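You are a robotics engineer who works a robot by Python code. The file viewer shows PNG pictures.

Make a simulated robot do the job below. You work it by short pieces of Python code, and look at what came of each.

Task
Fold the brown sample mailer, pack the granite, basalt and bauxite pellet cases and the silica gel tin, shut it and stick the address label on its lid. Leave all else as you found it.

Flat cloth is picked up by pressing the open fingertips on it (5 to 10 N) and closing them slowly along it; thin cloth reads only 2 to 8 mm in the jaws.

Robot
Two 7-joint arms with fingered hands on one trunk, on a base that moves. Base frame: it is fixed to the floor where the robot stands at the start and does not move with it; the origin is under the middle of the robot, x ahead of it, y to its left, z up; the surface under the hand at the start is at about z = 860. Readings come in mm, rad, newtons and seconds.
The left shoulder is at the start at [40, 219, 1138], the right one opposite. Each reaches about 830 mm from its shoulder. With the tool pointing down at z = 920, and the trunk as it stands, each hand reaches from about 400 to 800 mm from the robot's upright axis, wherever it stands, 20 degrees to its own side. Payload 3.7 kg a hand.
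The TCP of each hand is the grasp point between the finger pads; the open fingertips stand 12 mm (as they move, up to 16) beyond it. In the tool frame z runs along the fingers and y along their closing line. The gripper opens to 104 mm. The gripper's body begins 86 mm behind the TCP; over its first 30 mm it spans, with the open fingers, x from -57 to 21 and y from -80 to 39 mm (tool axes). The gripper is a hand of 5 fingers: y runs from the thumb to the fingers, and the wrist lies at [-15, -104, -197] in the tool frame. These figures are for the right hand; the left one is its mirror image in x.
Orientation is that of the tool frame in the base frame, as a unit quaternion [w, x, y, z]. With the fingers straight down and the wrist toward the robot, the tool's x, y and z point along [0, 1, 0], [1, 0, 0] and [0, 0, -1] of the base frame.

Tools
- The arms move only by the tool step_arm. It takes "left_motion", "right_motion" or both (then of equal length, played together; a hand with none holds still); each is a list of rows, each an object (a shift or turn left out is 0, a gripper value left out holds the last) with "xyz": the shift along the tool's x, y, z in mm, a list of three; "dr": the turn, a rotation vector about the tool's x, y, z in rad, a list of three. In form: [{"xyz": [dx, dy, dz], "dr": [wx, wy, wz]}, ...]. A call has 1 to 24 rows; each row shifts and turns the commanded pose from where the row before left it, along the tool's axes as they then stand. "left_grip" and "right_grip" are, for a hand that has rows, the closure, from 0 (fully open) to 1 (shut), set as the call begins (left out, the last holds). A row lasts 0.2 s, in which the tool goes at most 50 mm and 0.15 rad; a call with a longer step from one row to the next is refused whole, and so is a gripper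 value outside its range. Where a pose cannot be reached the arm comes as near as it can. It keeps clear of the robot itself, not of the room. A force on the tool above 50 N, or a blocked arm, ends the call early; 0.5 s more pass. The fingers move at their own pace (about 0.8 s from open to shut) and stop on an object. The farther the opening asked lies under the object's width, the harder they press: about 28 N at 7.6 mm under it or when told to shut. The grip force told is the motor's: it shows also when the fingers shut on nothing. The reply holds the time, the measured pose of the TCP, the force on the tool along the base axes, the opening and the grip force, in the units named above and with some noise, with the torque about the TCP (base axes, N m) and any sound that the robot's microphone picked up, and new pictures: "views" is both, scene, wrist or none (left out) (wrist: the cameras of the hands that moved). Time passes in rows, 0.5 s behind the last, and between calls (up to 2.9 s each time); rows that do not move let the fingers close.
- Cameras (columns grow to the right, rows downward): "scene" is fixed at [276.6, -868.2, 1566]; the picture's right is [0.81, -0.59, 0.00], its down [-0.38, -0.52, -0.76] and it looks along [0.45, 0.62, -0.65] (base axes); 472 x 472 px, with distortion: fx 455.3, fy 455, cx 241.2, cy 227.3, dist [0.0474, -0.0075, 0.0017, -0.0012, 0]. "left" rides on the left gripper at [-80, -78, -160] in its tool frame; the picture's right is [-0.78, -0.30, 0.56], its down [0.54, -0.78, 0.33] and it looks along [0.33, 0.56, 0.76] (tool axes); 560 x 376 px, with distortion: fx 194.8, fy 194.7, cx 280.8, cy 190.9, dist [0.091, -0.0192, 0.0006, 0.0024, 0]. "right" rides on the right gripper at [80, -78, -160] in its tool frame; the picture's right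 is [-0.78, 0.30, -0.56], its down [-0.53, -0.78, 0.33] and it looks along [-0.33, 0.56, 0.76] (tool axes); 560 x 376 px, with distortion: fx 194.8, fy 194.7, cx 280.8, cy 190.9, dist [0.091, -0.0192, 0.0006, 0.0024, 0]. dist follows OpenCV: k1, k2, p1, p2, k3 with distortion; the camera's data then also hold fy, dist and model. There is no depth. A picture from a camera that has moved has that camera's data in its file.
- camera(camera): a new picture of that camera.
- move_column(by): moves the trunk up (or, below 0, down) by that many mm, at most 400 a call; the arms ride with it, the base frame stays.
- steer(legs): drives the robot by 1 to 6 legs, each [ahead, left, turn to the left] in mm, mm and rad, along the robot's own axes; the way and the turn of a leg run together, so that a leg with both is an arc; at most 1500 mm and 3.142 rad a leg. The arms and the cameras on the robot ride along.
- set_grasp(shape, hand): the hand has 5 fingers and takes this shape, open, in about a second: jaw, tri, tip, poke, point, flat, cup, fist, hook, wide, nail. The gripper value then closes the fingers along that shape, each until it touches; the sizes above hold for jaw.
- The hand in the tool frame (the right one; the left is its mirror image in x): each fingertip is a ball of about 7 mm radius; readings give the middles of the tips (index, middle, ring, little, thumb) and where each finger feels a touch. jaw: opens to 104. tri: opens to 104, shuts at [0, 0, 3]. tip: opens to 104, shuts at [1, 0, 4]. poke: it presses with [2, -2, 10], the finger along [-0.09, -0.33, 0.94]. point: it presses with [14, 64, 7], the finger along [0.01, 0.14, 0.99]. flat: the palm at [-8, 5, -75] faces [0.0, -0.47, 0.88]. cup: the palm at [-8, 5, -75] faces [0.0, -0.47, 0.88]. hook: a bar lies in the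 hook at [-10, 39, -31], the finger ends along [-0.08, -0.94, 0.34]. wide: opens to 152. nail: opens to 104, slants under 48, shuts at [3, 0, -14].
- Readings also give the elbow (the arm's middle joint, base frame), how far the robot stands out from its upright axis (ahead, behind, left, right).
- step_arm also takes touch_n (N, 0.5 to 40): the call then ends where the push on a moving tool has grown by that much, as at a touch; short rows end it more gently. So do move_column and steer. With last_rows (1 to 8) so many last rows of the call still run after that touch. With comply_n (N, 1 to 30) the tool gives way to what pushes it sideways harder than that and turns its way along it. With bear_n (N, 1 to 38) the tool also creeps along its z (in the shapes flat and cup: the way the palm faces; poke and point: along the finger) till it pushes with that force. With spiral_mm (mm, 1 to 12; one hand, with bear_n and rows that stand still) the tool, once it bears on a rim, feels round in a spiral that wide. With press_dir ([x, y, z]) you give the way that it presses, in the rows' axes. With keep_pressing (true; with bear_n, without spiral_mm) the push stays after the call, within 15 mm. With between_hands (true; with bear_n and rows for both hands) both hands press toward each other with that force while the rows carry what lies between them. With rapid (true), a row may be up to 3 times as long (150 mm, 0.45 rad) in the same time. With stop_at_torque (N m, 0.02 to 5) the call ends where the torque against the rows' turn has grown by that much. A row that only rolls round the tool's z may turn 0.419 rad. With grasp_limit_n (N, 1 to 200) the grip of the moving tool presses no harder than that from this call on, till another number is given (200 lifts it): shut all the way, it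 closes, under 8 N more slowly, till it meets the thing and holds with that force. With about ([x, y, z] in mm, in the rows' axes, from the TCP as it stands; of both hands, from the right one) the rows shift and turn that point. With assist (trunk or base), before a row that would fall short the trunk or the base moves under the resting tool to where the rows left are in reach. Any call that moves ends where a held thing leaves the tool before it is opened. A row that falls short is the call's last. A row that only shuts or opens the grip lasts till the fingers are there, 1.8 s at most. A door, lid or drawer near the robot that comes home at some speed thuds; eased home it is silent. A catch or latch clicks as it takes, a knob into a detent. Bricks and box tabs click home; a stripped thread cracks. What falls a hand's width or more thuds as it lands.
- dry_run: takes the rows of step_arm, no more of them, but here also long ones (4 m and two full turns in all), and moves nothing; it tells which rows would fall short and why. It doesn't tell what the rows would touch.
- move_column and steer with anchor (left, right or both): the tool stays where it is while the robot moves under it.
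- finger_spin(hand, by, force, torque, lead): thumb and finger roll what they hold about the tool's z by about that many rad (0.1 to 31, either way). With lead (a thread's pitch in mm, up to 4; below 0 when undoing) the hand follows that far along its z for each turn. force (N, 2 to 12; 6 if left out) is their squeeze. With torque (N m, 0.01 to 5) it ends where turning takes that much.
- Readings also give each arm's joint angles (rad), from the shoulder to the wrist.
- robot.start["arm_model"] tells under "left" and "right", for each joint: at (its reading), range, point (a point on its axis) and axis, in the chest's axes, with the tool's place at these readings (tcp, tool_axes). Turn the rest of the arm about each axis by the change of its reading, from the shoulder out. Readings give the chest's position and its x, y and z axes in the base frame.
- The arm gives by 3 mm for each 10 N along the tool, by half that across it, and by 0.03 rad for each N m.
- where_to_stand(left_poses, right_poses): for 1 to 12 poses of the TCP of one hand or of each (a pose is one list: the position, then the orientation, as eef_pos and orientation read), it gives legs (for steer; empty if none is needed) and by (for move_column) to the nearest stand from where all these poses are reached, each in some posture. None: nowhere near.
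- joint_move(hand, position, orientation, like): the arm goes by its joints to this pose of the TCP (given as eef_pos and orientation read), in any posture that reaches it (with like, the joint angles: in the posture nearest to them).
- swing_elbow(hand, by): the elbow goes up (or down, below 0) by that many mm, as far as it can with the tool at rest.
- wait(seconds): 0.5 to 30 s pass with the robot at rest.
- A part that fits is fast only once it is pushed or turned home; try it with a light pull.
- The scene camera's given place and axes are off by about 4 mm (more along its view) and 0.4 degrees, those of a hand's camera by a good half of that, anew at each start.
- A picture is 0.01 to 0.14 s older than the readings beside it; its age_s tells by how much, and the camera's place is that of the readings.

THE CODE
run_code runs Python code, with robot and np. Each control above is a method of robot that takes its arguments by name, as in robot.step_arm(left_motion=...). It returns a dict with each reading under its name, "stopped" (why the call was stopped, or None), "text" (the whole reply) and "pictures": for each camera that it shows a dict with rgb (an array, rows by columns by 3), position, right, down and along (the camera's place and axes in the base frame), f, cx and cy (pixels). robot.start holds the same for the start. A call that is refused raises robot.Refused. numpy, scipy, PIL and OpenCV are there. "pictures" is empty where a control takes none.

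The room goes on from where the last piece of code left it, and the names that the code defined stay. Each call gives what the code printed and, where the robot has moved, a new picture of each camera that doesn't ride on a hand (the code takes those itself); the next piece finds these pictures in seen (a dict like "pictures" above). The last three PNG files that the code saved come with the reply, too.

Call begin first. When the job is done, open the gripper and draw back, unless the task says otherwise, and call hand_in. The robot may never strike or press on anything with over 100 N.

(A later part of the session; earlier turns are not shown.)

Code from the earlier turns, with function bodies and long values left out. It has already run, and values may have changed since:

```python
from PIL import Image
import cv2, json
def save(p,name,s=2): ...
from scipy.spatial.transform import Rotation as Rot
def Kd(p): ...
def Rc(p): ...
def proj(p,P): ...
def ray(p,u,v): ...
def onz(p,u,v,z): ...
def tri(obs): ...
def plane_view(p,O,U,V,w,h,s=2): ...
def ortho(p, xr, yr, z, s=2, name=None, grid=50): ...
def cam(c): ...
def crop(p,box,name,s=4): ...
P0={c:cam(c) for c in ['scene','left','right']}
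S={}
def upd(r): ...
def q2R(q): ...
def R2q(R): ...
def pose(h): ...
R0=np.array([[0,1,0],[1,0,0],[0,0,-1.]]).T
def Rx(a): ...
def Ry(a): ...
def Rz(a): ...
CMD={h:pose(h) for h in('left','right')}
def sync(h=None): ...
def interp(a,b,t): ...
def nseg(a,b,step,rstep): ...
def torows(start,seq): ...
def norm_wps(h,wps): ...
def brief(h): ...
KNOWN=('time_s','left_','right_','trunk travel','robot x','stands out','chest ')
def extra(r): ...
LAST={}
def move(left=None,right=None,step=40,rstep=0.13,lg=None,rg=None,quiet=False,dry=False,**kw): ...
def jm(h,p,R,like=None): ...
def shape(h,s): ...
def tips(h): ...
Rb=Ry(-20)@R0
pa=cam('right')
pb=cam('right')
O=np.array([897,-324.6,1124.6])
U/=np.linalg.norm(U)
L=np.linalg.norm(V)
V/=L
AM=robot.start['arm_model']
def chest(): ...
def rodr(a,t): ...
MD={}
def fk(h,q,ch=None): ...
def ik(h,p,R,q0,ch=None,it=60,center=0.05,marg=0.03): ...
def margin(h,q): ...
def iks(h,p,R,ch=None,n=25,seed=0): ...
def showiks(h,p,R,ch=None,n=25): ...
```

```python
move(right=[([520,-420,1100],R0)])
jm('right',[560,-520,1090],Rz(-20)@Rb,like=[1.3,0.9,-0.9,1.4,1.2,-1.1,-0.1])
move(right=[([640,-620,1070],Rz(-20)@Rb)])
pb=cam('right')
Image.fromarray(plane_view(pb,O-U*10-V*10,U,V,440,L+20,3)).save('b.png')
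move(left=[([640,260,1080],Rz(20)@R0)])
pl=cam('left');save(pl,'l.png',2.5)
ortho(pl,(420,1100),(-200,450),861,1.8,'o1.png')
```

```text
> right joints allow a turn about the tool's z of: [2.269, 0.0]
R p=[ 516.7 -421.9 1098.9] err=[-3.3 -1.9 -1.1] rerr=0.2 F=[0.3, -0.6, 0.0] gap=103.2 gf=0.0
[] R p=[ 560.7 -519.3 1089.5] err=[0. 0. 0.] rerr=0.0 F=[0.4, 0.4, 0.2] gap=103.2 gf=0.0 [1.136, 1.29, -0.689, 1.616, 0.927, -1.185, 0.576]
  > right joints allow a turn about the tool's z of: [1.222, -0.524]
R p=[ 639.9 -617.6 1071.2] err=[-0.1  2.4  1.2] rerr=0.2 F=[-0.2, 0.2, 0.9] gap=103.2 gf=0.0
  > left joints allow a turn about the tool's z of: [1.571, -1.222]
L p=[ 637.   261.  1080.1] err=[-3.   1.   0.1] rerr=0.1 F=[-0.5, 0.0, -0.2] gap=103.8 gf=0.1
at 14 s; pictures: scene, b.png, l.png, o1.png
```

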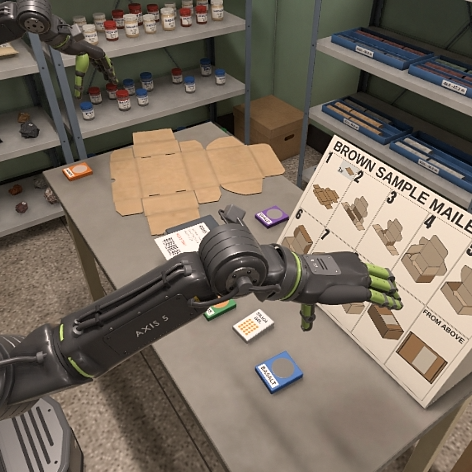

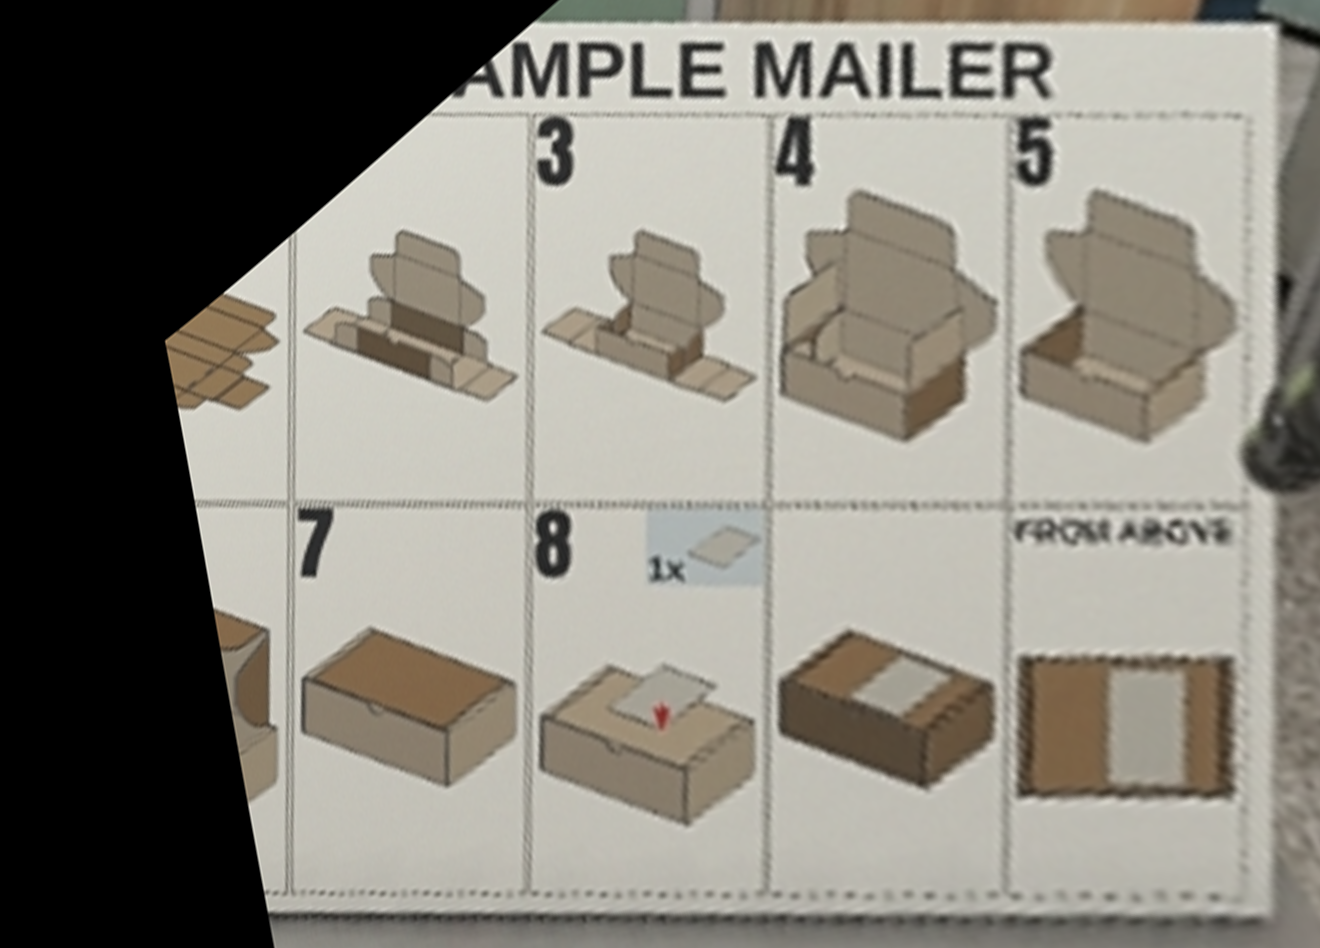

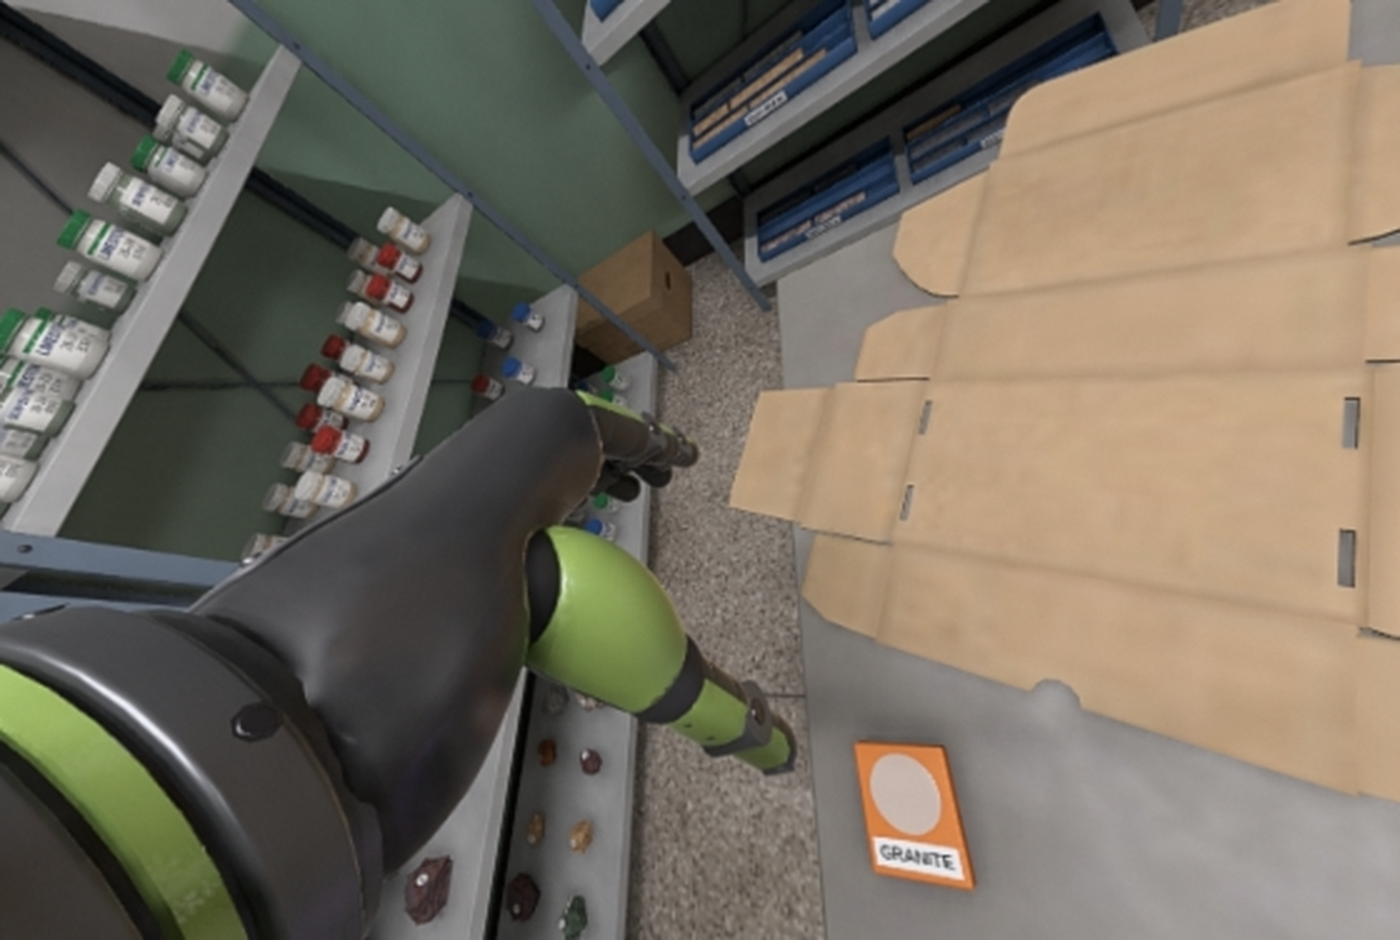

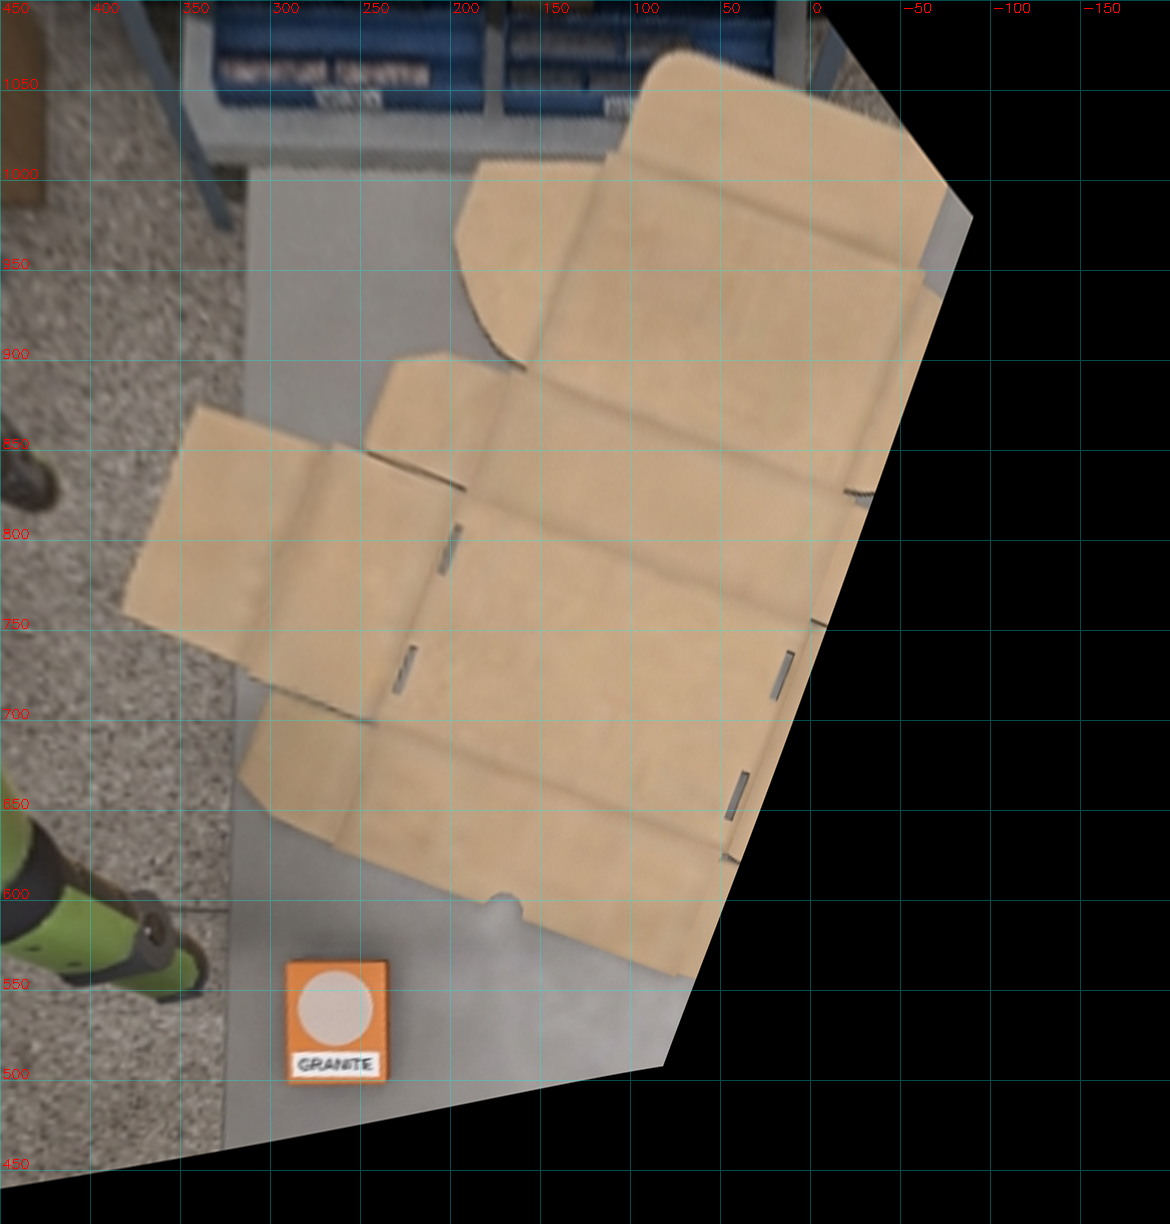

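```python
move(right=[([560,-480,1100],R0)])
move(right=[([680,-170,1070],Rz(0)@R0)])
pr=cam('right');save(pr,'r.png',2.5)
ortho(pr,(420,1100),(-350,300),861,1.8,'o1.png')
```

```text
> right joints allow a turn about the tool's z of: [2.094, -0.873]
R p=[ 559.  -480.1 1100. ] err=[-1.  -0.1  0. ] rerr=0.4 F=[-0.7, -0.8, -1.0] gap=103.2 gf=0.0
  > right joints allow a turn about the tool's z of: [1.047, -0.873]
R p=[ 679.1 -171.4 1070.5] err=[-0.9 -1.4  0.5] rerr=0.5 F=[-0.3, -0.6, 0.2] gap=103.2 gf=0.1
at 19 s; pictures: scene, r.png, o1.png
```

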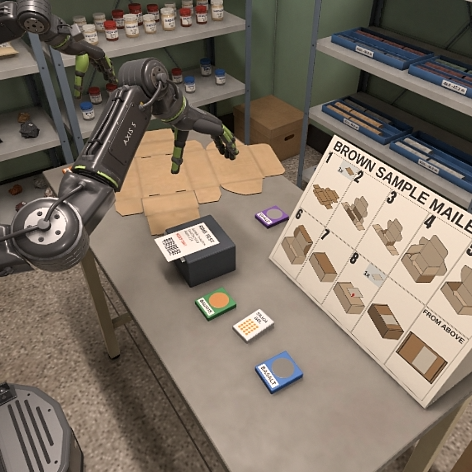

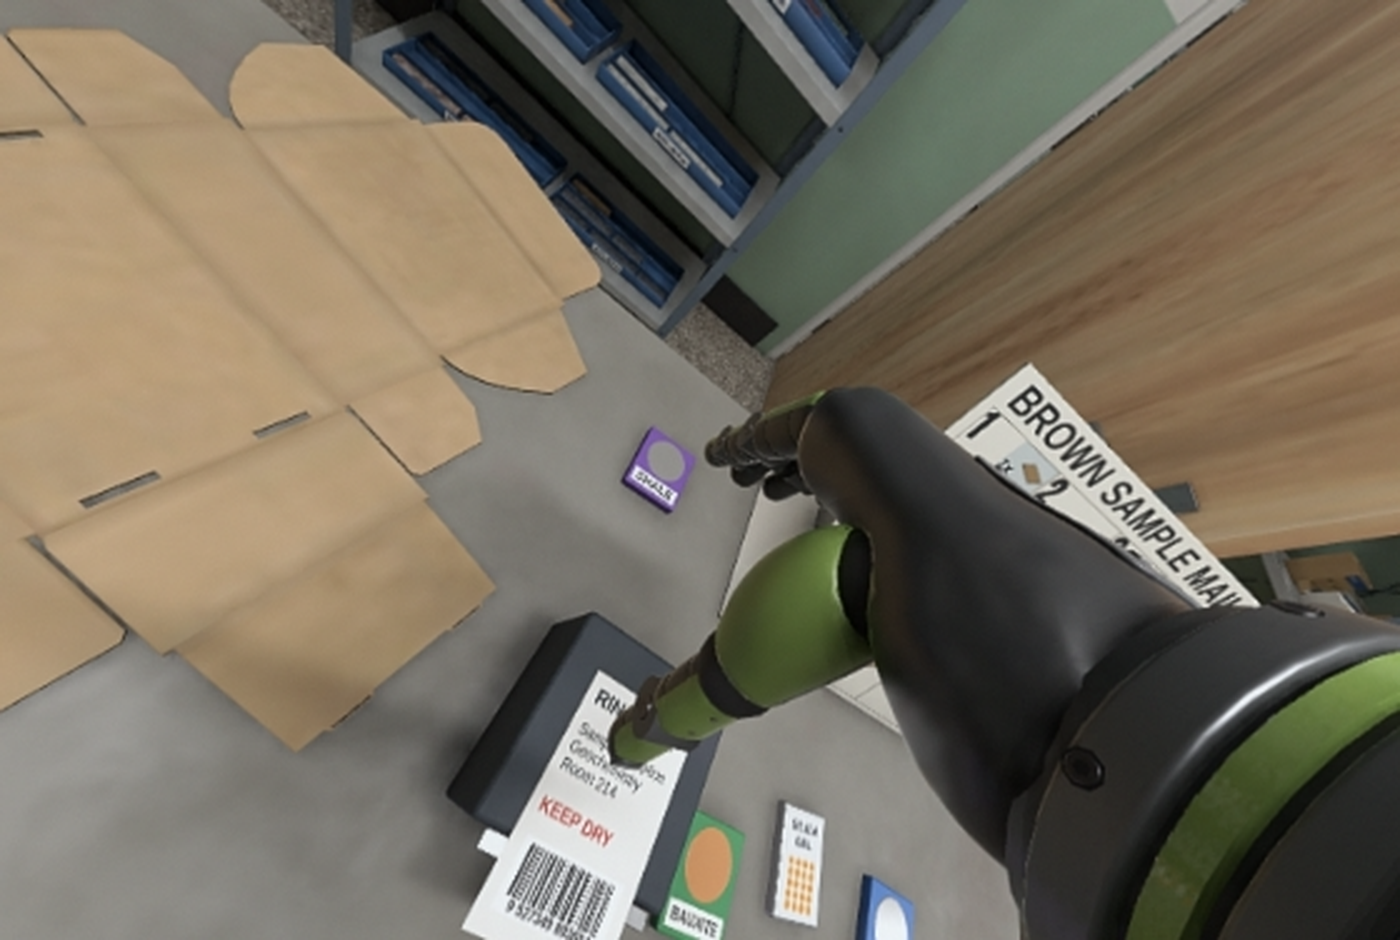

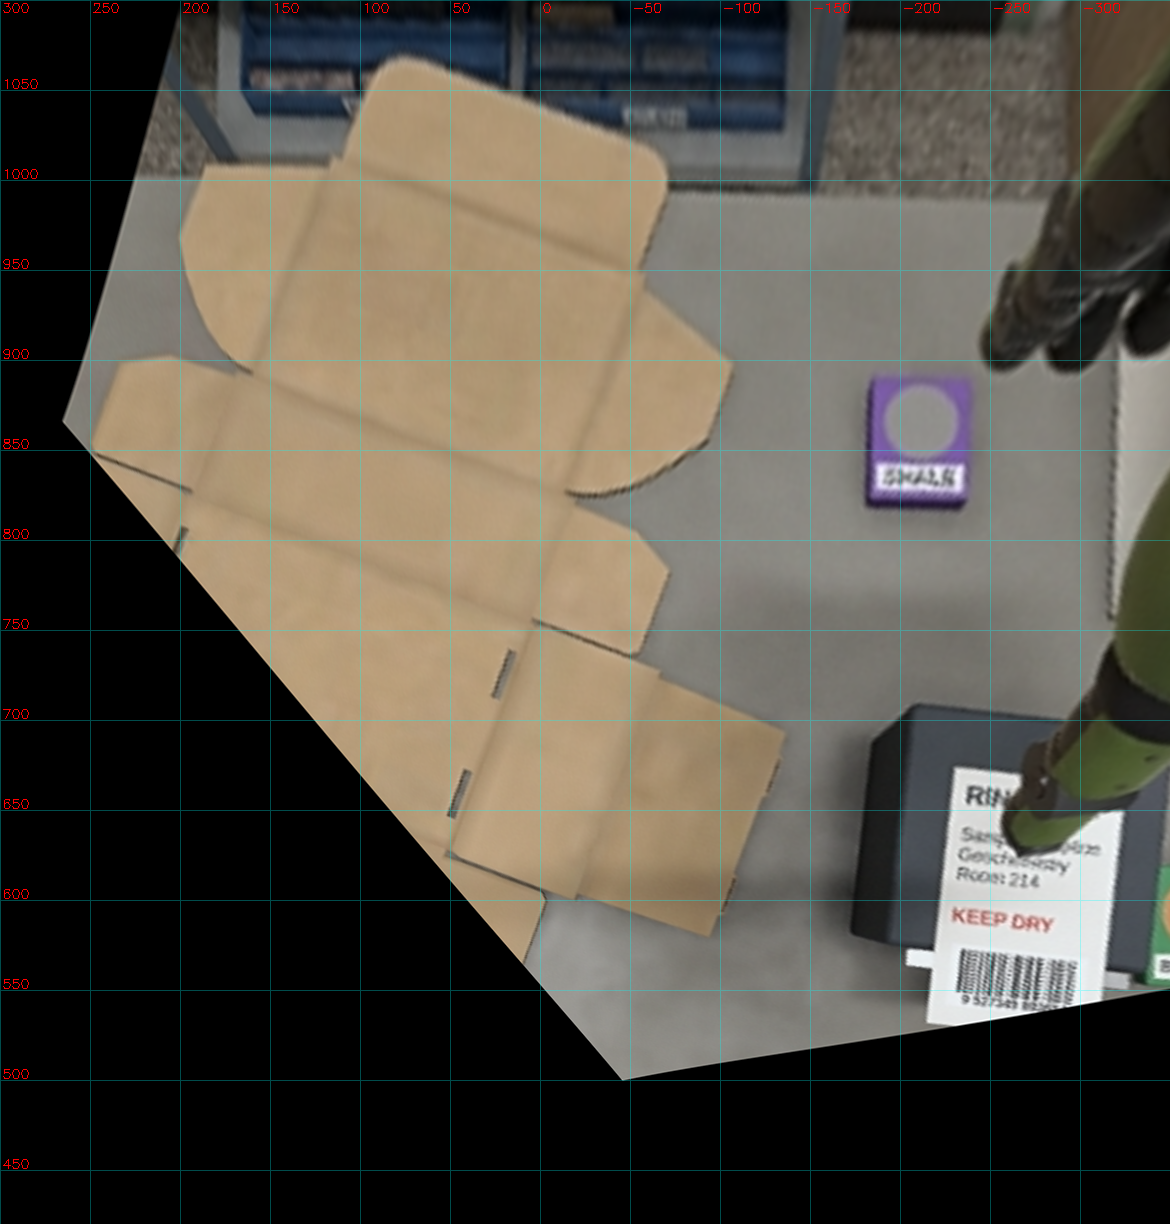

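```python
BX=dict(c=np.array([726.5,121.5,860.]),a=-20.7)
def B(x,y,z=0): return BX['c']+Rz(BX['a'])@np.array([x,y,z],float)
def BR(R): return Rz(BX['a'])@R
def toB(p): return (np.asarray(p,float)-BX['c'])@Rz(BX['a'])
def bortho(p,xr,yr,z,s=2,name=None,grid=20):
    Q=Rz(BX['a'])
    im=plane_view(p,B(xr[1],yr[1],z),-Q[:,1],-Q[:,0],yr[1]-yr[0],xr[1]-xr[0],s).copy()
    if grid:
        ov=im.copy()
        for x in np.arange(np.ceil(xr[0]/grid)*grid,xr[1]+1,grid):
            v=int((xr[1]-x)*s); cv2.line(ov,(0,v),(im.shape[1],v),(0,255,255),1)
            for m in(im,ov):cv2.putText(m,str(int(x)),(2,v-2),0,0.4,(255,0,0),1)
        for y in np.arange(np.ceil(yr[0]/grid)*grid,yr[1]+1,grid):
            u=int((yr[1]-y)*s); cv2.line(ov,(u,0),(u,im.shape[0]),(0,255,255),1)
            for m in(im,ov):cv2.putText(m,str(int(y)),(u+2,12),0,0.4,(255,0,0),1)
        im=cv2.addWeighted(im,.8,ov,.2,0)
    if name: Image.fromarray(im).save(name)
    return im
bortho(pl,(-160,360),(-280,280),2,2.4,'o1.png');bortho(pr,(-160,360),(-280,280),2,2.4,'o2.png')
crop(P0['right'],(0,0,230,140),'c.png',6)
```

```text
at 19 s; pictures: o1.png, o2.png, c.png
```

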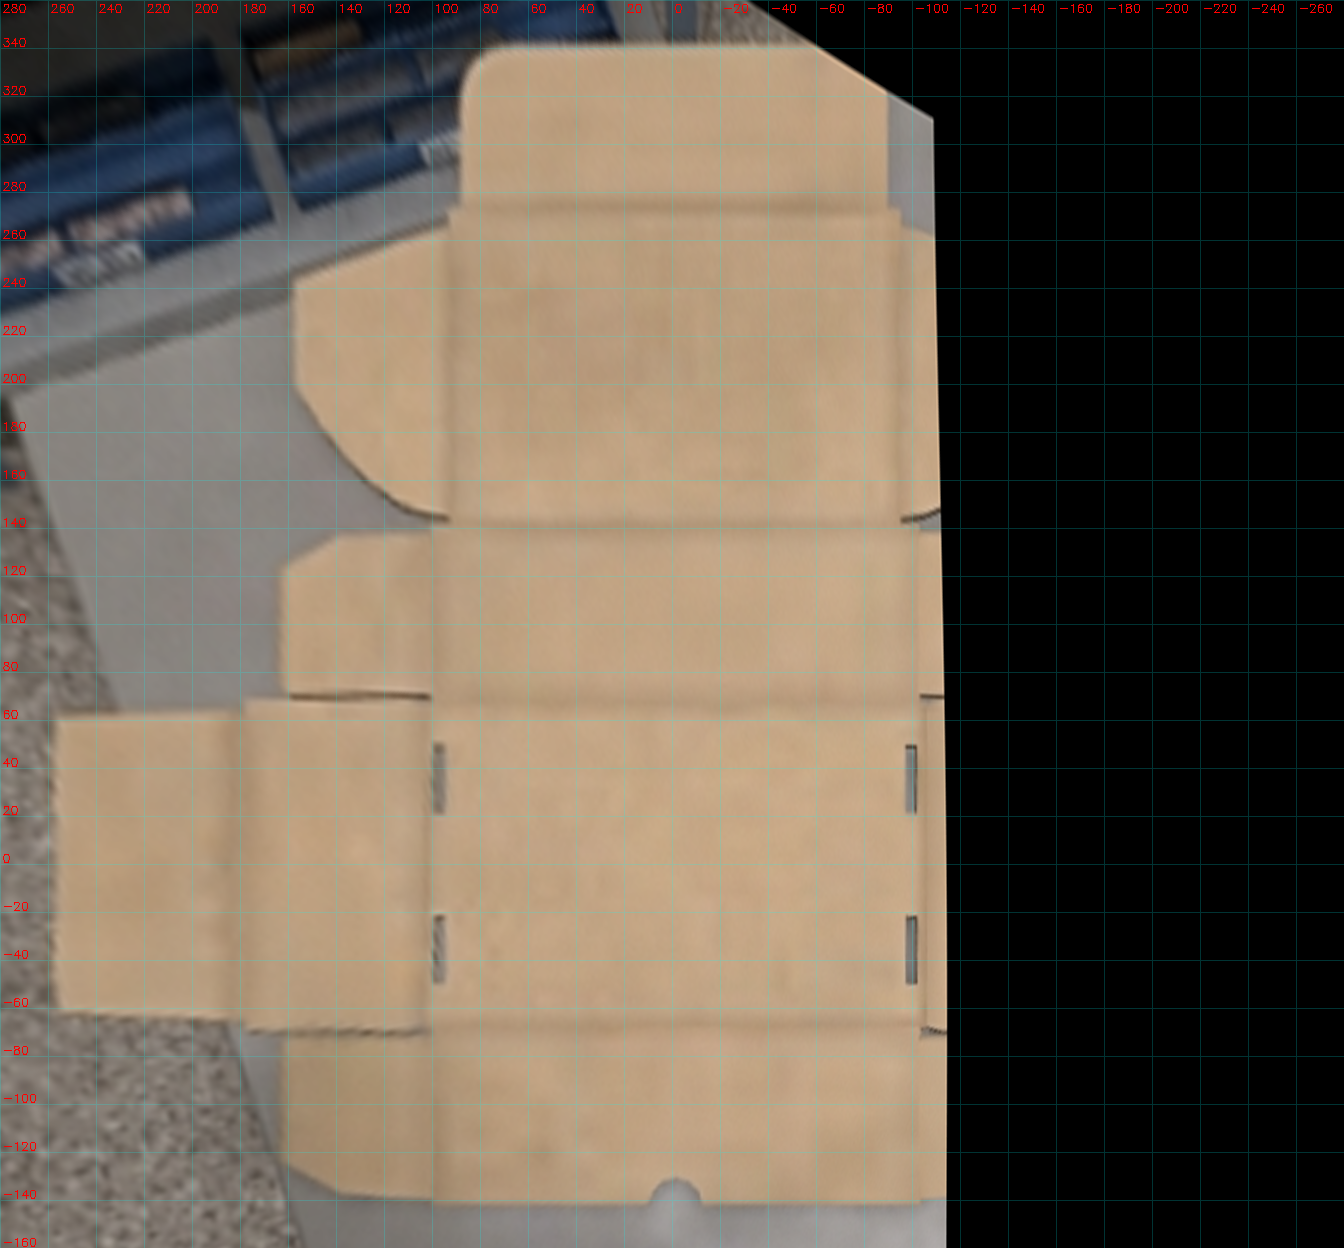

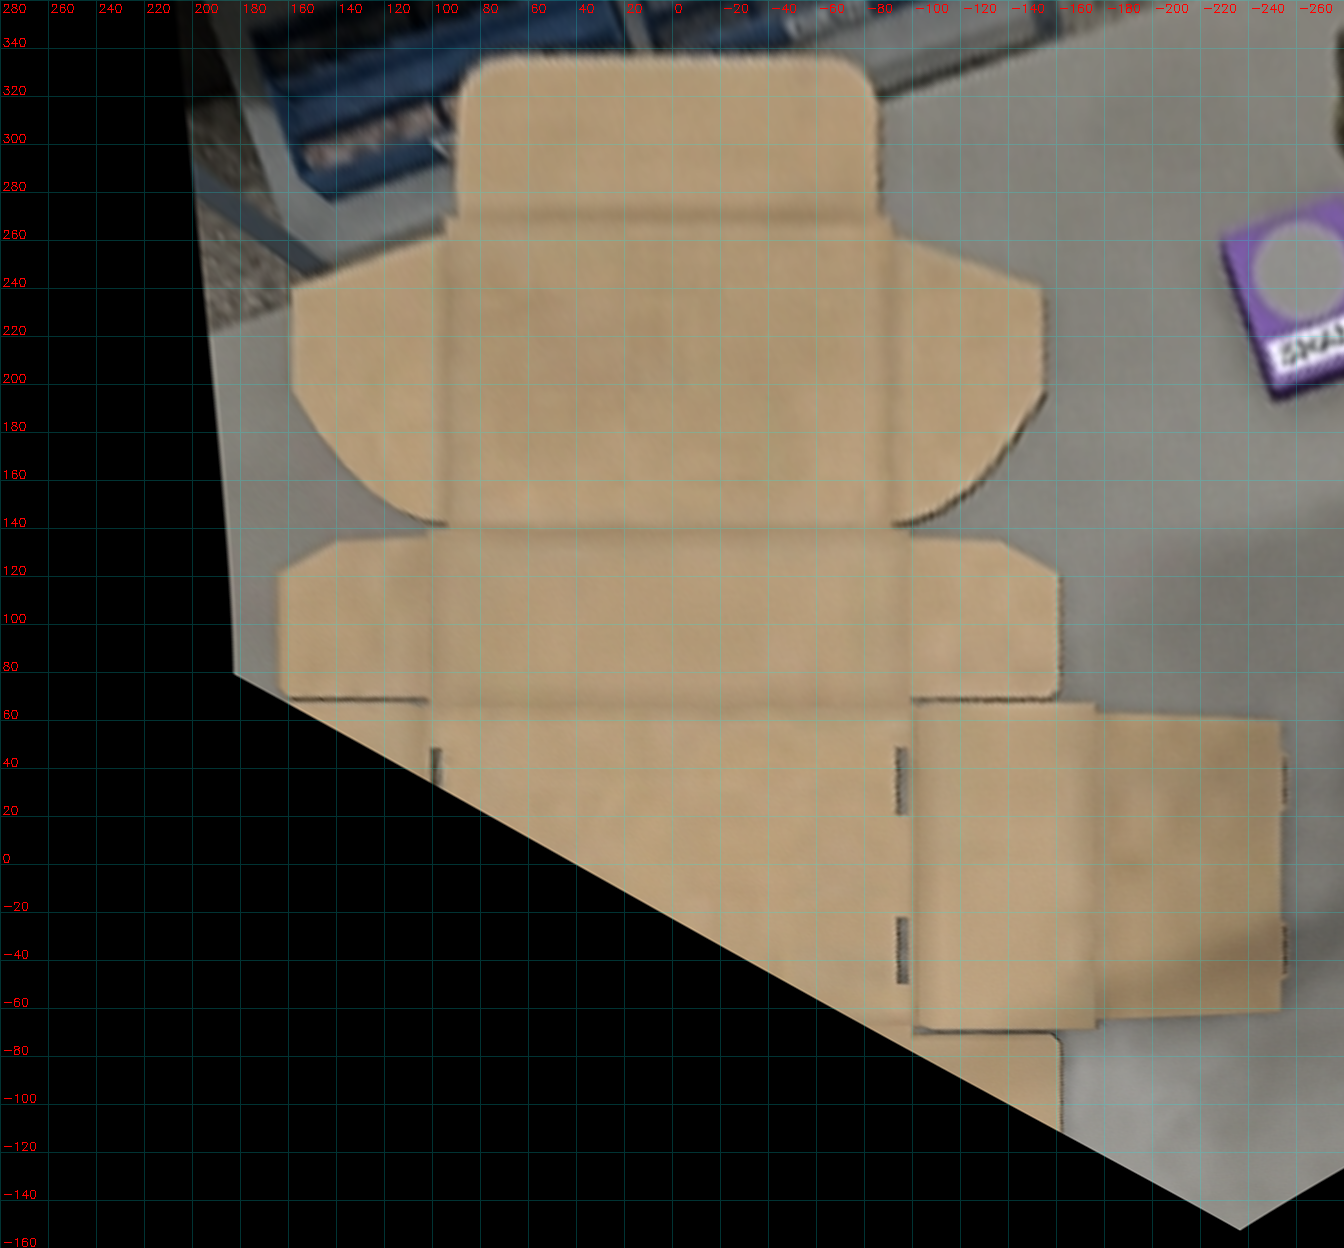

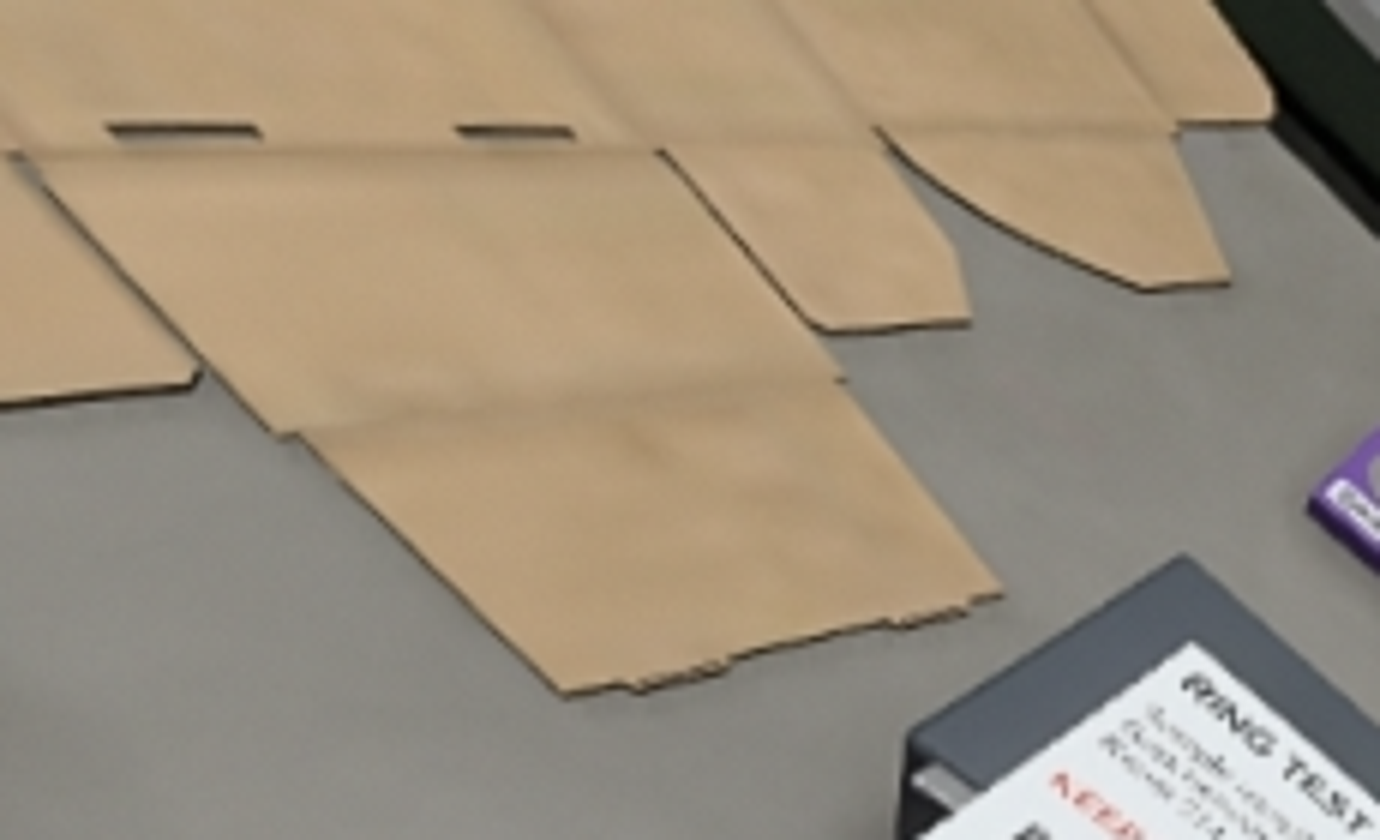

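```python
sc=P0['scene']
def frame(x=None,y=None,z=None,prim='z'):
    v={'x':x,'y':y,'z':z};k=[a for a in v if v[a] is not None];sec=[a for a in k if a!=prim][0]
    a=np.array(v[prim],float);a/=np.linalg.norm(a);b=np.array(v[sec],float);b-=a*(a@b);b/=np.linalg.norm(b)
    o={prim:a,sec:b};m=[c for c in'xyz' if c not in o][0]
    o[m]={'x':lambda:np.cross(o['y'],o['z']),'y':lambda:np.cross(o['z'],o['x']),'z':lambda:np.cross(o['x'],o['y'])}[m]()
    return np.array([o['x'],o['y'],o['z']]).T
c0=sc['position']+sc['along']*430
print(c0)
for sgn in(1,-1):
  for ang in (0,40,80):
    # hand axis direction (0,.6,.8) toward picture right
    Rv=frame(x=sgn*sc['along'],y=sc['right'],prim='x')@Rx(-ang*(-1))
    p=c0-Rv@np.array([0,10,-55])
    print(sgn,ang,p.round(),(Rv@np.array([0,.6,.8])).round(2));o=iks('right',p,Rv,n=12)
    for q in o[:2]:print('   ',q,margin('right',q).min().round(2),fk('right',q)[2][3].round())
```

```text
[ 468.98 -602.5  1287.96]
1 0 [ 440. -625. 1246.] [ 0.18 -0.77 -0.61]
    [ 1.69  0.17  0.69  1.18 -1.34 -1.49 -0.91] 0.51 [ 347. -284. 1193.]
    [1.64 0.23 0.59 1.18 1.91 1.56 2.25] 0.44 [ 345. -299. 1180.]
1 40 [ 421. -596. 1261.] [-0.42 -0.49 -0.76]
1 80 [ 424. -570. 1288.] [-0.83  0.02 -0.56]
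-1 0 [ 482. -568. 1330.] [0.79 0.07 0.61]
    [ 0.69  0.68  0.68  1.46 -1.44  0.76 -1.96] 1.04 [ 205. -427.  968.]
    [ 0.68  1.66 -0.68  1.46 -1.81 -0.68 -0.56] 0.91 [  43. -533. 1164.]
-1 40 [ 448. -559. 1315.] [0.33 0.55 0.76]
    [ 1.25  0.79  0.65  0.51 -1.04  1.68 -2.69] 0.31 [ 250. -449. 1088.]
    [ 1.34  1.12 -0.97  0.5  -2.66 -1.58  0.09] 0.21 [ 192. -495. 1118.]
-1 80 [ 424. -570. 1288.] [-0.28  0.78  0.56]
at 19 s; pictures: none, as the robot has not moved
```

```python
move(right=[([520,-400,1150],R0)])
Rv=frame(x=-sc['along'],y=sc['right'],prim='x')
jm('right',[482,-568,1330],Rv,like=[0.69,0.68,0.68,1.46,-1.44,0.76,-1.96])
def toolview(p,h,x=0,s=2.4,yr=(-150,130),zr=(-210,30),txt=''):
    t,R=pose(h)
    im=plane_view(p,t+R@np.array([x,yr[0],zr[0]]),R[:,1],R[:,2],yr[1]-yr[0],zr[1]-zr[0],s).copy();ov=im.copy()
    for y in range(-200,200,20):
        u=int((y-yr[0])*s);cv2.line(ov,(u,0),(u,im.shape[0]),(0,255,255),1)
        for m in(im,ov):cv2.putText(m,str(y),(u+1,12),0,0.35,(255,255,0),1)
    for z in range(-240,60,20):
        v=int((z-zr[0])*s);cv2.line(ov,(0,v),(im.shape[1],v),(0,255,255),1)
        for m in(im,ov):cv2.putText(m,str(z),(1,v-1),0,0.35,(255,255,0),1)
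    im=cv2.addWeighted(im,.8,ov,.2,0);cv2.putText(im,txt,(40,im.shape[0]-10),0,0.8,(255,255,255),2)
    return im
def grip(h,g,n=1,**kw):
    r=upd(robot.step_arm(**{h+'_motion':[{'xyz':[0,0,0]}]*n,h+'_grip':g},**kw));LAST['r']=r;return r
ims=[];TIPS={}
for shp,g in[('jaw',0),('jaw',1),('nail',0.6),('nail',1),('poke',0),('point',0),('flat',0),('hook',0),('tip',1),('wide',0),('fist',0),('cup',0)]:
    if S['right_shape']!=shp: upd(robot.set_grasp(shape=shp,hand='right'))
    grip('right',g,3)
    TIPS[(shp,g)]=S['right_fingertips'];print(shp,g,S['right_fingertips'],S['right_finger_gap'])
    ims.append(toolview(cam('scene'),'right',txt=f'{shp} {g}'))
for i in range(3): Image.fromarray(np.vstack([np.hstack(ims[4*i:4*i+2]),np.hstack(ims[4*i+2:4*i+4])])).save(f'h{i}.png')
```

```text
> right joints allow a turn about the tool's z of: [2.094, -1.396]
R p=[ 518.2 -402.6 1150. ] err=[-1.8 -2.6  0. ] rerr=0.4 F=[0.2, 0.8, -0.2] gap=103.2 gf=0.0
Traceback (most recent call last):
  File "code11", line 4, in <module>
    jm('right',[482,-568,1330],Rv,like=[0.69,0.68,0.68,1.46,-1.44,0.76,-1.96])
    ~~^^^^^^^^^^^^^^^^^^^^^^^^^^^^^^^^^^^^^^^^^^^^^^^^^^^^^^^^^^^^^^^^^^^^^^^^
  File "code4", line 64, in jm
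    r=upd(robot.joint_move(hand=h,position=[float(x) for x in p],orientation=R2q(R),**kw));sync(h);print(extra(r),brief(h),S[h+'_joint angles']);return r
          ~~~~~~~~~~~~~~~~^^^^^^^^^^^^^^^^^^^^^^^^^^^^^^^^^^^^^^^^^^^^^^^^^^^^^^^^^^^^^^^
Refused: it found no way there; nothing moved
at 21 s; pictures: scene
```

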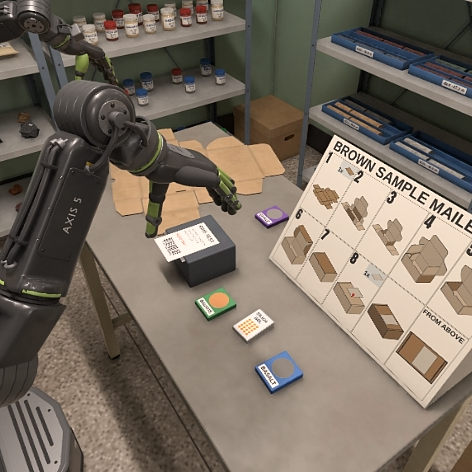

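```python
print(S['right_joint angles'])
def jpath(h,q1,n=4,q0=None):
    q0=np.array(S[h+'_joint angles']) if q0 is None else np.array(q0)
    for t in np.linspace(0,1,n+1):
        q=q0+(np.array(q1)-q0)*t;a,A,pts,_=fk(h,q);print(q,a.round(),'wr',pts[5].round(),'el',pts[3].round())
o=showiks('right',[482,-568,1330],Rv)
jpath('right',[0.68,1.66,-0.68,1.46,-1.81,-0.68,-0.56],6)
```

```text
[1.457, 1.037, -0.681, 1.543, 1.197, -1.745, 0.3]
[ 0.69  0.67  0.69  1.46 -1.44  0.77 -1.97] m1.03 elbow [ 205. -425.  971.] wrist [ 329. -601. 1170.]
[ 0.61  0.75  0.62  1.46  1.85 -0.66  1.13] m1.02 elbow [ 180. -443.  972.] wrist [ 329. -601. 1170.]
[ 0.67  1.65 -0.68  1.46 -1.81 -0.69 -0.57] m0.91 elbow [  43. -535. 1167.] wrist [ 329. -601. 1170.]
[ 0.15  1.8  -0.35  1.46 -1.6  -0.86 -0.6 ] m0.77 elbow [  48. -528. 1214.] wrist [ 329. -601. 1170.]
[ 1.14  0.35  1.09  1.46  1.16 -1.31  1.08] m0.70 elbow [ 308. -343. 1032.] wrist [ 329. -601. 1170.]
[-0.18  1.43  0.43  1.46 -2.18 -0.48 -0.4 ] m0.68 elbow [  51. -533. 1107.] wrist [ 329. -601. 1170.]
[ 1.46  1.04 -0.68  1.54  1.2  -1.75  0.3 ] [ 516. -400. 1152.] wr [ 410. -415. 1348.] el [ 212. -484. 1142.]
[ 1.33  1.14 -0.68  1.53  0.7  -1.57  0.16] [ 530. -553. 1142.] wr [ 412. -453. 1304.] el [ 183. -501. 1127.]
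[ 1.2   1.24 -0.68  1.52  0.19 -1.39  0.01] [ 491. -681. 1184.] wr [ 406. -490. 1263.] el [ 151. -514. 1120.]
[ 1.07  1.35 -0.68  1.5  -0.31 -1.21 -0.13] [ 439. -738. 1268.] wr [ 392. -523. 1229.] el [ 119. -524. 1121.]
[ 0.94  1.45 -0.68  1.49 -0.81 -1.04 -0.27] [ 415. -715. 1350.] wr [ 373. -553. 1201.] el [  89. -531. 1130.]
[ 0.81  1.56 -0.68  1.47 -1.31 -0.86 -0.42] [ 436. -641. 1380.] wr [ 350. -580. 1183.] el [  63. -535. 1146.]
[ 0.68  1.66 -0.68  1.46 -1.81 -0.68 -0.56] [ 481. -571. 1333.] wr [ 327. -603. 1173.] el [  42. -535. 1169.]
at 21 s; pictures: none, as the robot has not moved
```

```python
def jgo(h,q1,n=3):
    q0=np.array(S[h+'_joint angles']);q1=np.array(q1,float)
    for t in np.linspace(0,1,n+1)[1:]:
        q=q0+(q1-q0)*t;a,A,_,_=fk(h,q);jm(h,a,A,like=q)
jpath('right',[0.61,0.75,0.62,1.46,1.85,-0.66,1.13],4)
jgo('right',[0.61,0.75,0.62,1.46,1.85,-0.66,1.13],3)
def toolview(p,h,x=0,s=2.4,yr=(-150,130),zr=(-210,30),txt=''):
    t,R=pose(h)
    im=plane_view(p,t+R@np.array([x,yr[0],zr[0]]),R[:,1],R[:,2],yr[1]-yr[0],zr[1]-zr[0],s).copy();ov=im.copy()
    for y in range(-200,200,20):
        u=int((y-yr[0])*s);cv2.line(ov,(u,0),(u,im.shape[0]),(0,255,255),1)
        for m in(im,ov):cv2.putText(m,str(y),(u+1,12),0,0.35,(255,255,0),1)
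    for z in range(-240,60,20):
        v=int((z-zr[0])*s);cv2.line(ov,(0,v),(im.shape[1],v),(0,255,255),1)
        for m in(im,ov):cv2.putText(m,str(z),(1,v-1),0,0.35,(255,255,0),1)
    im=cv2.addWeighted(im,.8,ov,.2,0);cv2.putText(im,txt,(40,im.shape[0]-10),0,0.8,(255,255,255),2)
    return im
def grip(h,g,n=1,**kw):
    r=upd(robot.step_arm(**{h+'_motion':[{'xyz':[0,0,0]}]*n,h+'_grip':g},**kw));LAST['r']=r;return r
ims=[];TIPS={}
for shp,g in[('jaw',0),('jaw',1),('nail',0.6),('nail',1),('poke',0),('point',0),('flat',0),('hook',0),('tip',1),('wide',0),('fist',0),('cup',0)]:
    if S['right_shape']!=shp: upd(robot.set_grasp(shape=shp,hand='right'))
    grip('right',g,3)
    TIPS[(shp,g)]=S['right_fingertips'];print(shp,g,S['right_fingertips'],S['right_finger_gap'])
    ims.append(toolview(cam('scene'),'right',txt=f'{shp} {g}'))
for i in range(3): Image.fromarray(np.vstack([np.hstack(ims[4*i:4*i+2]),np.hstack(ims[4*i+2:4*i+4])])).save(f'h{i}.png')
```

```text
[ 1.46  1.04 -0.68  1.54  1.2  -1.75  0.3 ] [ 516. -400. 1152.] wr [ 410. -415. 1348.] el [ 212. -484. 1142.]
[ 1.25  0.97 -0.36  1.52  1.36 -1.47  0.51] [ 552. -340. 1197.] wr [ 407. -445. 1331.] el [ 222. -474. 1105.]
[ 1.03  0.89 -0.03  1.5   1.52 -1.2   0.71] [ 561. -340. 1266.] wr [ 397. -490. 1295.] el [ 221. -464. 1062.]
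[ 0.82  0.82  0.29  1.48  1.69 -0.93  0.92] [ 541. -421. 1324.] wr [ 374. -545. 1240.] el [ 208. -454. 1016.]
[ 0.61  0.75  0.62  1.46  1.85 -0.66  1.13] [ 483. -568. 1330.] wr [ 330. -601. 1169.] el [ 181. -442.  972.]
[] R p=[ 558.8 -333.  1217.8] err=[0. 0. 0.] rerr=0.0 F=[-0.2, 0.3, 0.0] gap=103.2 gf=0.2 [1.206, 1.019, -0.358, 1.536, 1.491, -1.302, 0.599]
Traceback (most recent call last):
  File "code13", line 7, in <module>
    jgo('right',[0.61,0.75,0.62,1.46,1.85,-0.66,1.13],3)
    ~~~^^^^^^^^^^^^^^^^^^^^^^^^^^^^^^^^^^^^^^^^^^^^^^^^^
  File "code13", line 5, in jgo
    q=q0+(q1-q0)*t;a,A,_,_=fk(h,q);jm(h,a,A,like=q)
                                   ~~^^^^^^^^^^^^^^
  File "code4", line 64, in jm
    r=upd(robot.joint_move(hand=h,position=[float(x) for x in p],orientation=R2q(R),**kw));sync(h);print(extra(r),brief(h),S[h+'_joint angles']);return r
          ~~~~~~~~~~~~~~~~^^^^^^^^^^^^^^^^^^^^^^^^^^^^^^^^^^^^^^^^^^^^^^^^^^^^^^^^^^^^^^^
Refused: it found no way there; nothing moved
at 23 s; pictures: scene
```

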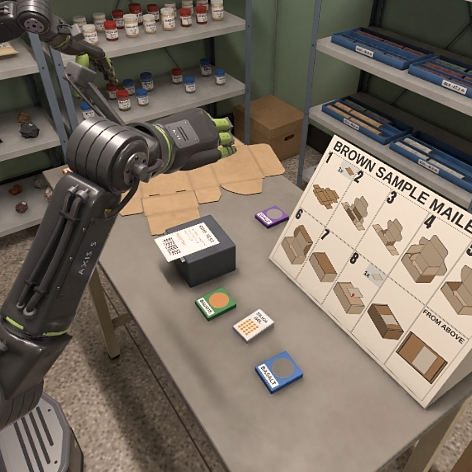

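```python
move(right=[([482,-568,1330],Rv)],dry=True)
move(right=[([550,-480,1220],Rv)],dry=True)
Rv2=frame(x=sc['along'],y=-sc['right'],prim='x')
for ang in(0,30,60,90,120,150,180):
    Q=frame(x=sc['along'],y=sc['right'],prim='x')@Rx(-ang)
    p=sc['position']+sc['along']*560-Q@np.array([0,10,-55])
    print(ang,p.round(),(Q@np.array([0,.6,.8])).round(2));o=iks('right',p,Q,n=12)
    for q in o[:2]:print('   ',q,margin('right',q).min().round(2),fk('right',q)[2][3].round())
```

```text
every row is in reach
right fingertips at the last pose, as now bent (base frame): [[528.0, -603.0, 1337.0], [536.0, -592.0, 1326.0], [542.0, -584.0, 1312.0], [540.0, -583.0, 1288.0], [435.0, -531.0, 1332.0]]
every row is in reach
right fingertips at the last pose, as now bent (base frame): [[595.0, -515.0, 1227.0], [604.0, -504.0, 1216.0], [610.0, -496.0, 1202.0], [608.0, -495.0, 1178.0], [502.0, -443.0, 1222.0]]
0 [ 498. -545. 1162.] [ 0.18 -0.77 -0.61]
    [1.38 0.04 0.55 1.33 1.92 1.58 2.43] 0.43 [ 355. -241. 1103.]
    [ 1.43 -0.03  0.66  1.33 -1.33 -1.49 -0.74] 0.37 [ 357. -222. 1117.]
30 [ 522. -561. 1164.] [ 0.6  -0.75 -0.3 ]
    [ 0.98  0.39  0.24  1.74 -0.42 -1.53 -0.58] 0.48 [ 293. -343.  999.]
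    [1.14 0.02 0.59 1.74 2.44 1.3  2.19] 0.42 [ 336. -235. 1030.]
60 [ 548. -566. 1176.] [ 0.85 -0.52  0.09]
    [ 0.81  0.25  0.57  1.87  0.06 -1.02 -0.98] 0.64 [ 272. -307.  948.]
    [ 0.66  0.51  0.39  1.87  0.07 -1.   -0.61] 0.64 [ 223. -380.  942.]
90 [ 568. -560. 1196.] [ 0.88 -0.15  0.46]
    [ 0.43  0.67  0.44  1.7   1.   -0.33 -1.21] 0.81 [ 158. -423.  934.]
    [ 0.25  1.03  0.21  1.7  -0.47 -0.16  0.62] 0.81 [  99. -492.  997.]
120 [ 577. -543. 1218.] [0.67 0.25 0.7 ]
    [ 0.48  1.07 -0.07  1.26  0.34  0.73 -0.17] 1.22 [ 129. -496. 1020.]
    [ 0.6   1.25 -0.46  1.26  0.77  0.84 -0.41] 1.17 [ 117. -517. 1068.]
150 [ 573. -521. 1236.] [0.28 0.59 0.76]
    [ 1.38  0.88 -1.36  0.24  0.77  1.79 -0.05] 0.2 [ 255. -450. 1109.]
    [ 1.26  0.77  0.05  0.23 -0.51  1.77  0.1 ] 0.19 [ 263. -439. 1096.]
180 [ 556. -499. 1246.] [-0.18  0.77  0.61]
at 23 s; pictures: scene
```

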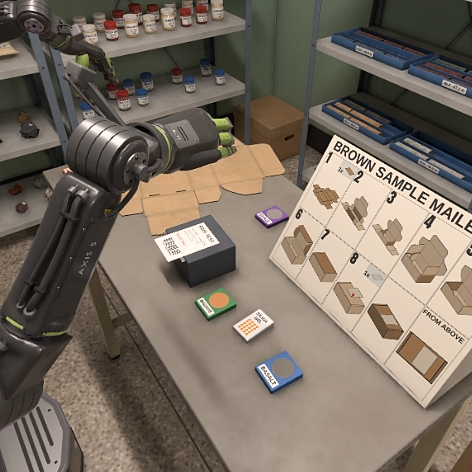

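```python
move(right=[([550,-450,1250],interp(CMD['right'],(np.zeros(3),Rv),0.6)[1]),([495,-550,1311],Rv)])
def toolview(p,h,x=0,s=2.4,yr=(-150,130),zr=(-210,30),txt=''):
    t,R=pose(h)
    im=plane_view(p,t+R@np.array([x,yr[0],zr[0]]),R[:,1],R[:,2],yr[1]-yr[0],zr[1]-zr[0],s).copy();ov=im.copy()
    for y in range(-200,200,20):
        u=int((y-yr[0])*s);cv2.line(ov,(u,0),(u,im.shape[0]),(0,255,255),1)
        for m in(im,ov):cv2.putText(m,str(y),(u+1,12),0,0.35,(255,255,0),1)
    for z in range(-240,60,20):
        v=int((z-zr[0])*s);cv2.line(ov,(0,v),(im.shape[1],v),(0,255,255),1)
        for m in(im,ov):cv2.putText(m,str(z),(1,v-1),0,0.35,(255,255,0),1)
    im=cv2.addWeighted(im,.8,ov,.2,0);cv2.putText(im,txt,(40,im.shape[0]-10),0,0.8,(255,255,255),2)
    return im
def grip(h,g,n=1,**kw):
    r=upd(robot.step_arm(**{h+'_motion':[{'xyz':[0,0,0]}]*n,h+'_grip':g},**kw));LAST['r']=r;return r
ims=[];TIPS={}
for shp,g in[('jaw',0),('jaw',1),('nail',0.6),('nail',1),('poke',0),('point',0),('flat',0),('hook',0),('tip',1),('wide',0),('fist',0),('cup',0)]:
    if S['right_shape']!=shp: upd(robot.set_grasp(shape=shp,hand='right'))
    grip('right',g,3)
    TIPS[(shp,g)]=S['right_fingertips'];print(shp,g,S['right_fingertips'],S['right_finger_gap'])
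    ims.append(toolview(cam('scene'),'right',txt=f'{shp} {g}'))
for i in range(3): Image.fromarray(np.vstack([np.hstack(ims[4*i:4*i+2]),np.hstack(ims[4*i+2:4*i+4])])).save(f'h{i}.png')
```

```text
> right joints allow a turn about the tool's z of: [1.745, -1.745]
R p=[ 495.4 -550.2 1311.1] err=[ 0.4 -0.2  0.1] rerr=0.2 F=[-0.1, -0.6, 0.5] gap=103.2 gf=0.1
jaw 0 [[5.8, 58.1, 2.3], [-11.3, 58.9, 4.0], [-27.5, 59.0, -0.1], [-43.0, 57.4, -18.7], [0.1, -59.1, 1.7]] 103.2
jaw 1 [[6.7, 0.0, 3.4], [-9.1, 1.8, 2.6], [-26.9, 4.2, 0.3], [-42.9, 6.5, -11.7], [0.0, 3.5, -1.3]] 0.0
nail 0.6 [[1.2, 27.4, -13.5], [-9.4, -4.3, -46.7], [-25.4, -7.8, -53.8], [-35.7, -8.4, -62.0], [1.0, -28.8, -15.2]] 43.1
nail 1 [[3.6, 3.1, -14.6], [-8.5, -4.3, -50.2], [-24.4, -6.6, -57.8], [-35.8, -7.0, -64.8], [1.8, -7.1, -15.8]] 0.3
poke 0 [[2.8, -1.1, 2.9], [-9.2, -4.2, -47.2], [-24.7, -7.0, -55.1], [-36.5, -9.7, -63.3], [6.2, -3.2, -40.7]] 0.3
point 0 [[14.7, 62.5, 0.0], [-9.8, -6.9, -56.7], [-25.4, -9.7, -62.6], [-37.6, -10.7, -66.8], [17.8, 30.9, -27.4]] 0.3
flat 0 [[11.5, 96.4, -24.1], [-10.8, 106.1, -18.3], [-33.3, 97.7, -24.2], [-55.2, 73.7, -33.8], [40.8, 56.9, -46.0]] 95.9
hook 0 [[8.4, 33.4, -17.4], [-10.4, 37.4, -10.1], [-27.6, 31.4, -15.9], [-45.8, 20.9, -29.7], [49.4, 47.8, -42.0]] 40.0
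tip 1 [[2.1, 1.7, 3.1], [-9.3, -3.2, -51.1], [-24.7, -7.3, -58.4], [-36.3, -7.7, -65.5], [-1.1, -5.2, 2.0]] 0.0
wide 0 [[6.3, 83.3, -14.3], [-10.6, 82.7, -12.5], [-28.4, 84.4, -17.3], [-45.1, 76.6, -34.8], [0.6, -82.7, -14.9]] 151.4
fist 0 [[5.6, -7.0, -58.0], [-9.9, -7.3, -56.4], [-24.3, -10.2, -63.4], [-37.1, -9.6, -66.9], [20.2, 17.8, -21.0]] 0.1
cup 0 [[19.1, 99.5, -28.2], [-8.8, 109.8, -23.8], [-38.7, 100.9, -27.6], [-63.4, 74.3, -37.2], [53.6, 40.2, -34.1]] 59.4
at 57 s; pictures: scene, h0.png, h1.png, h2.png
```

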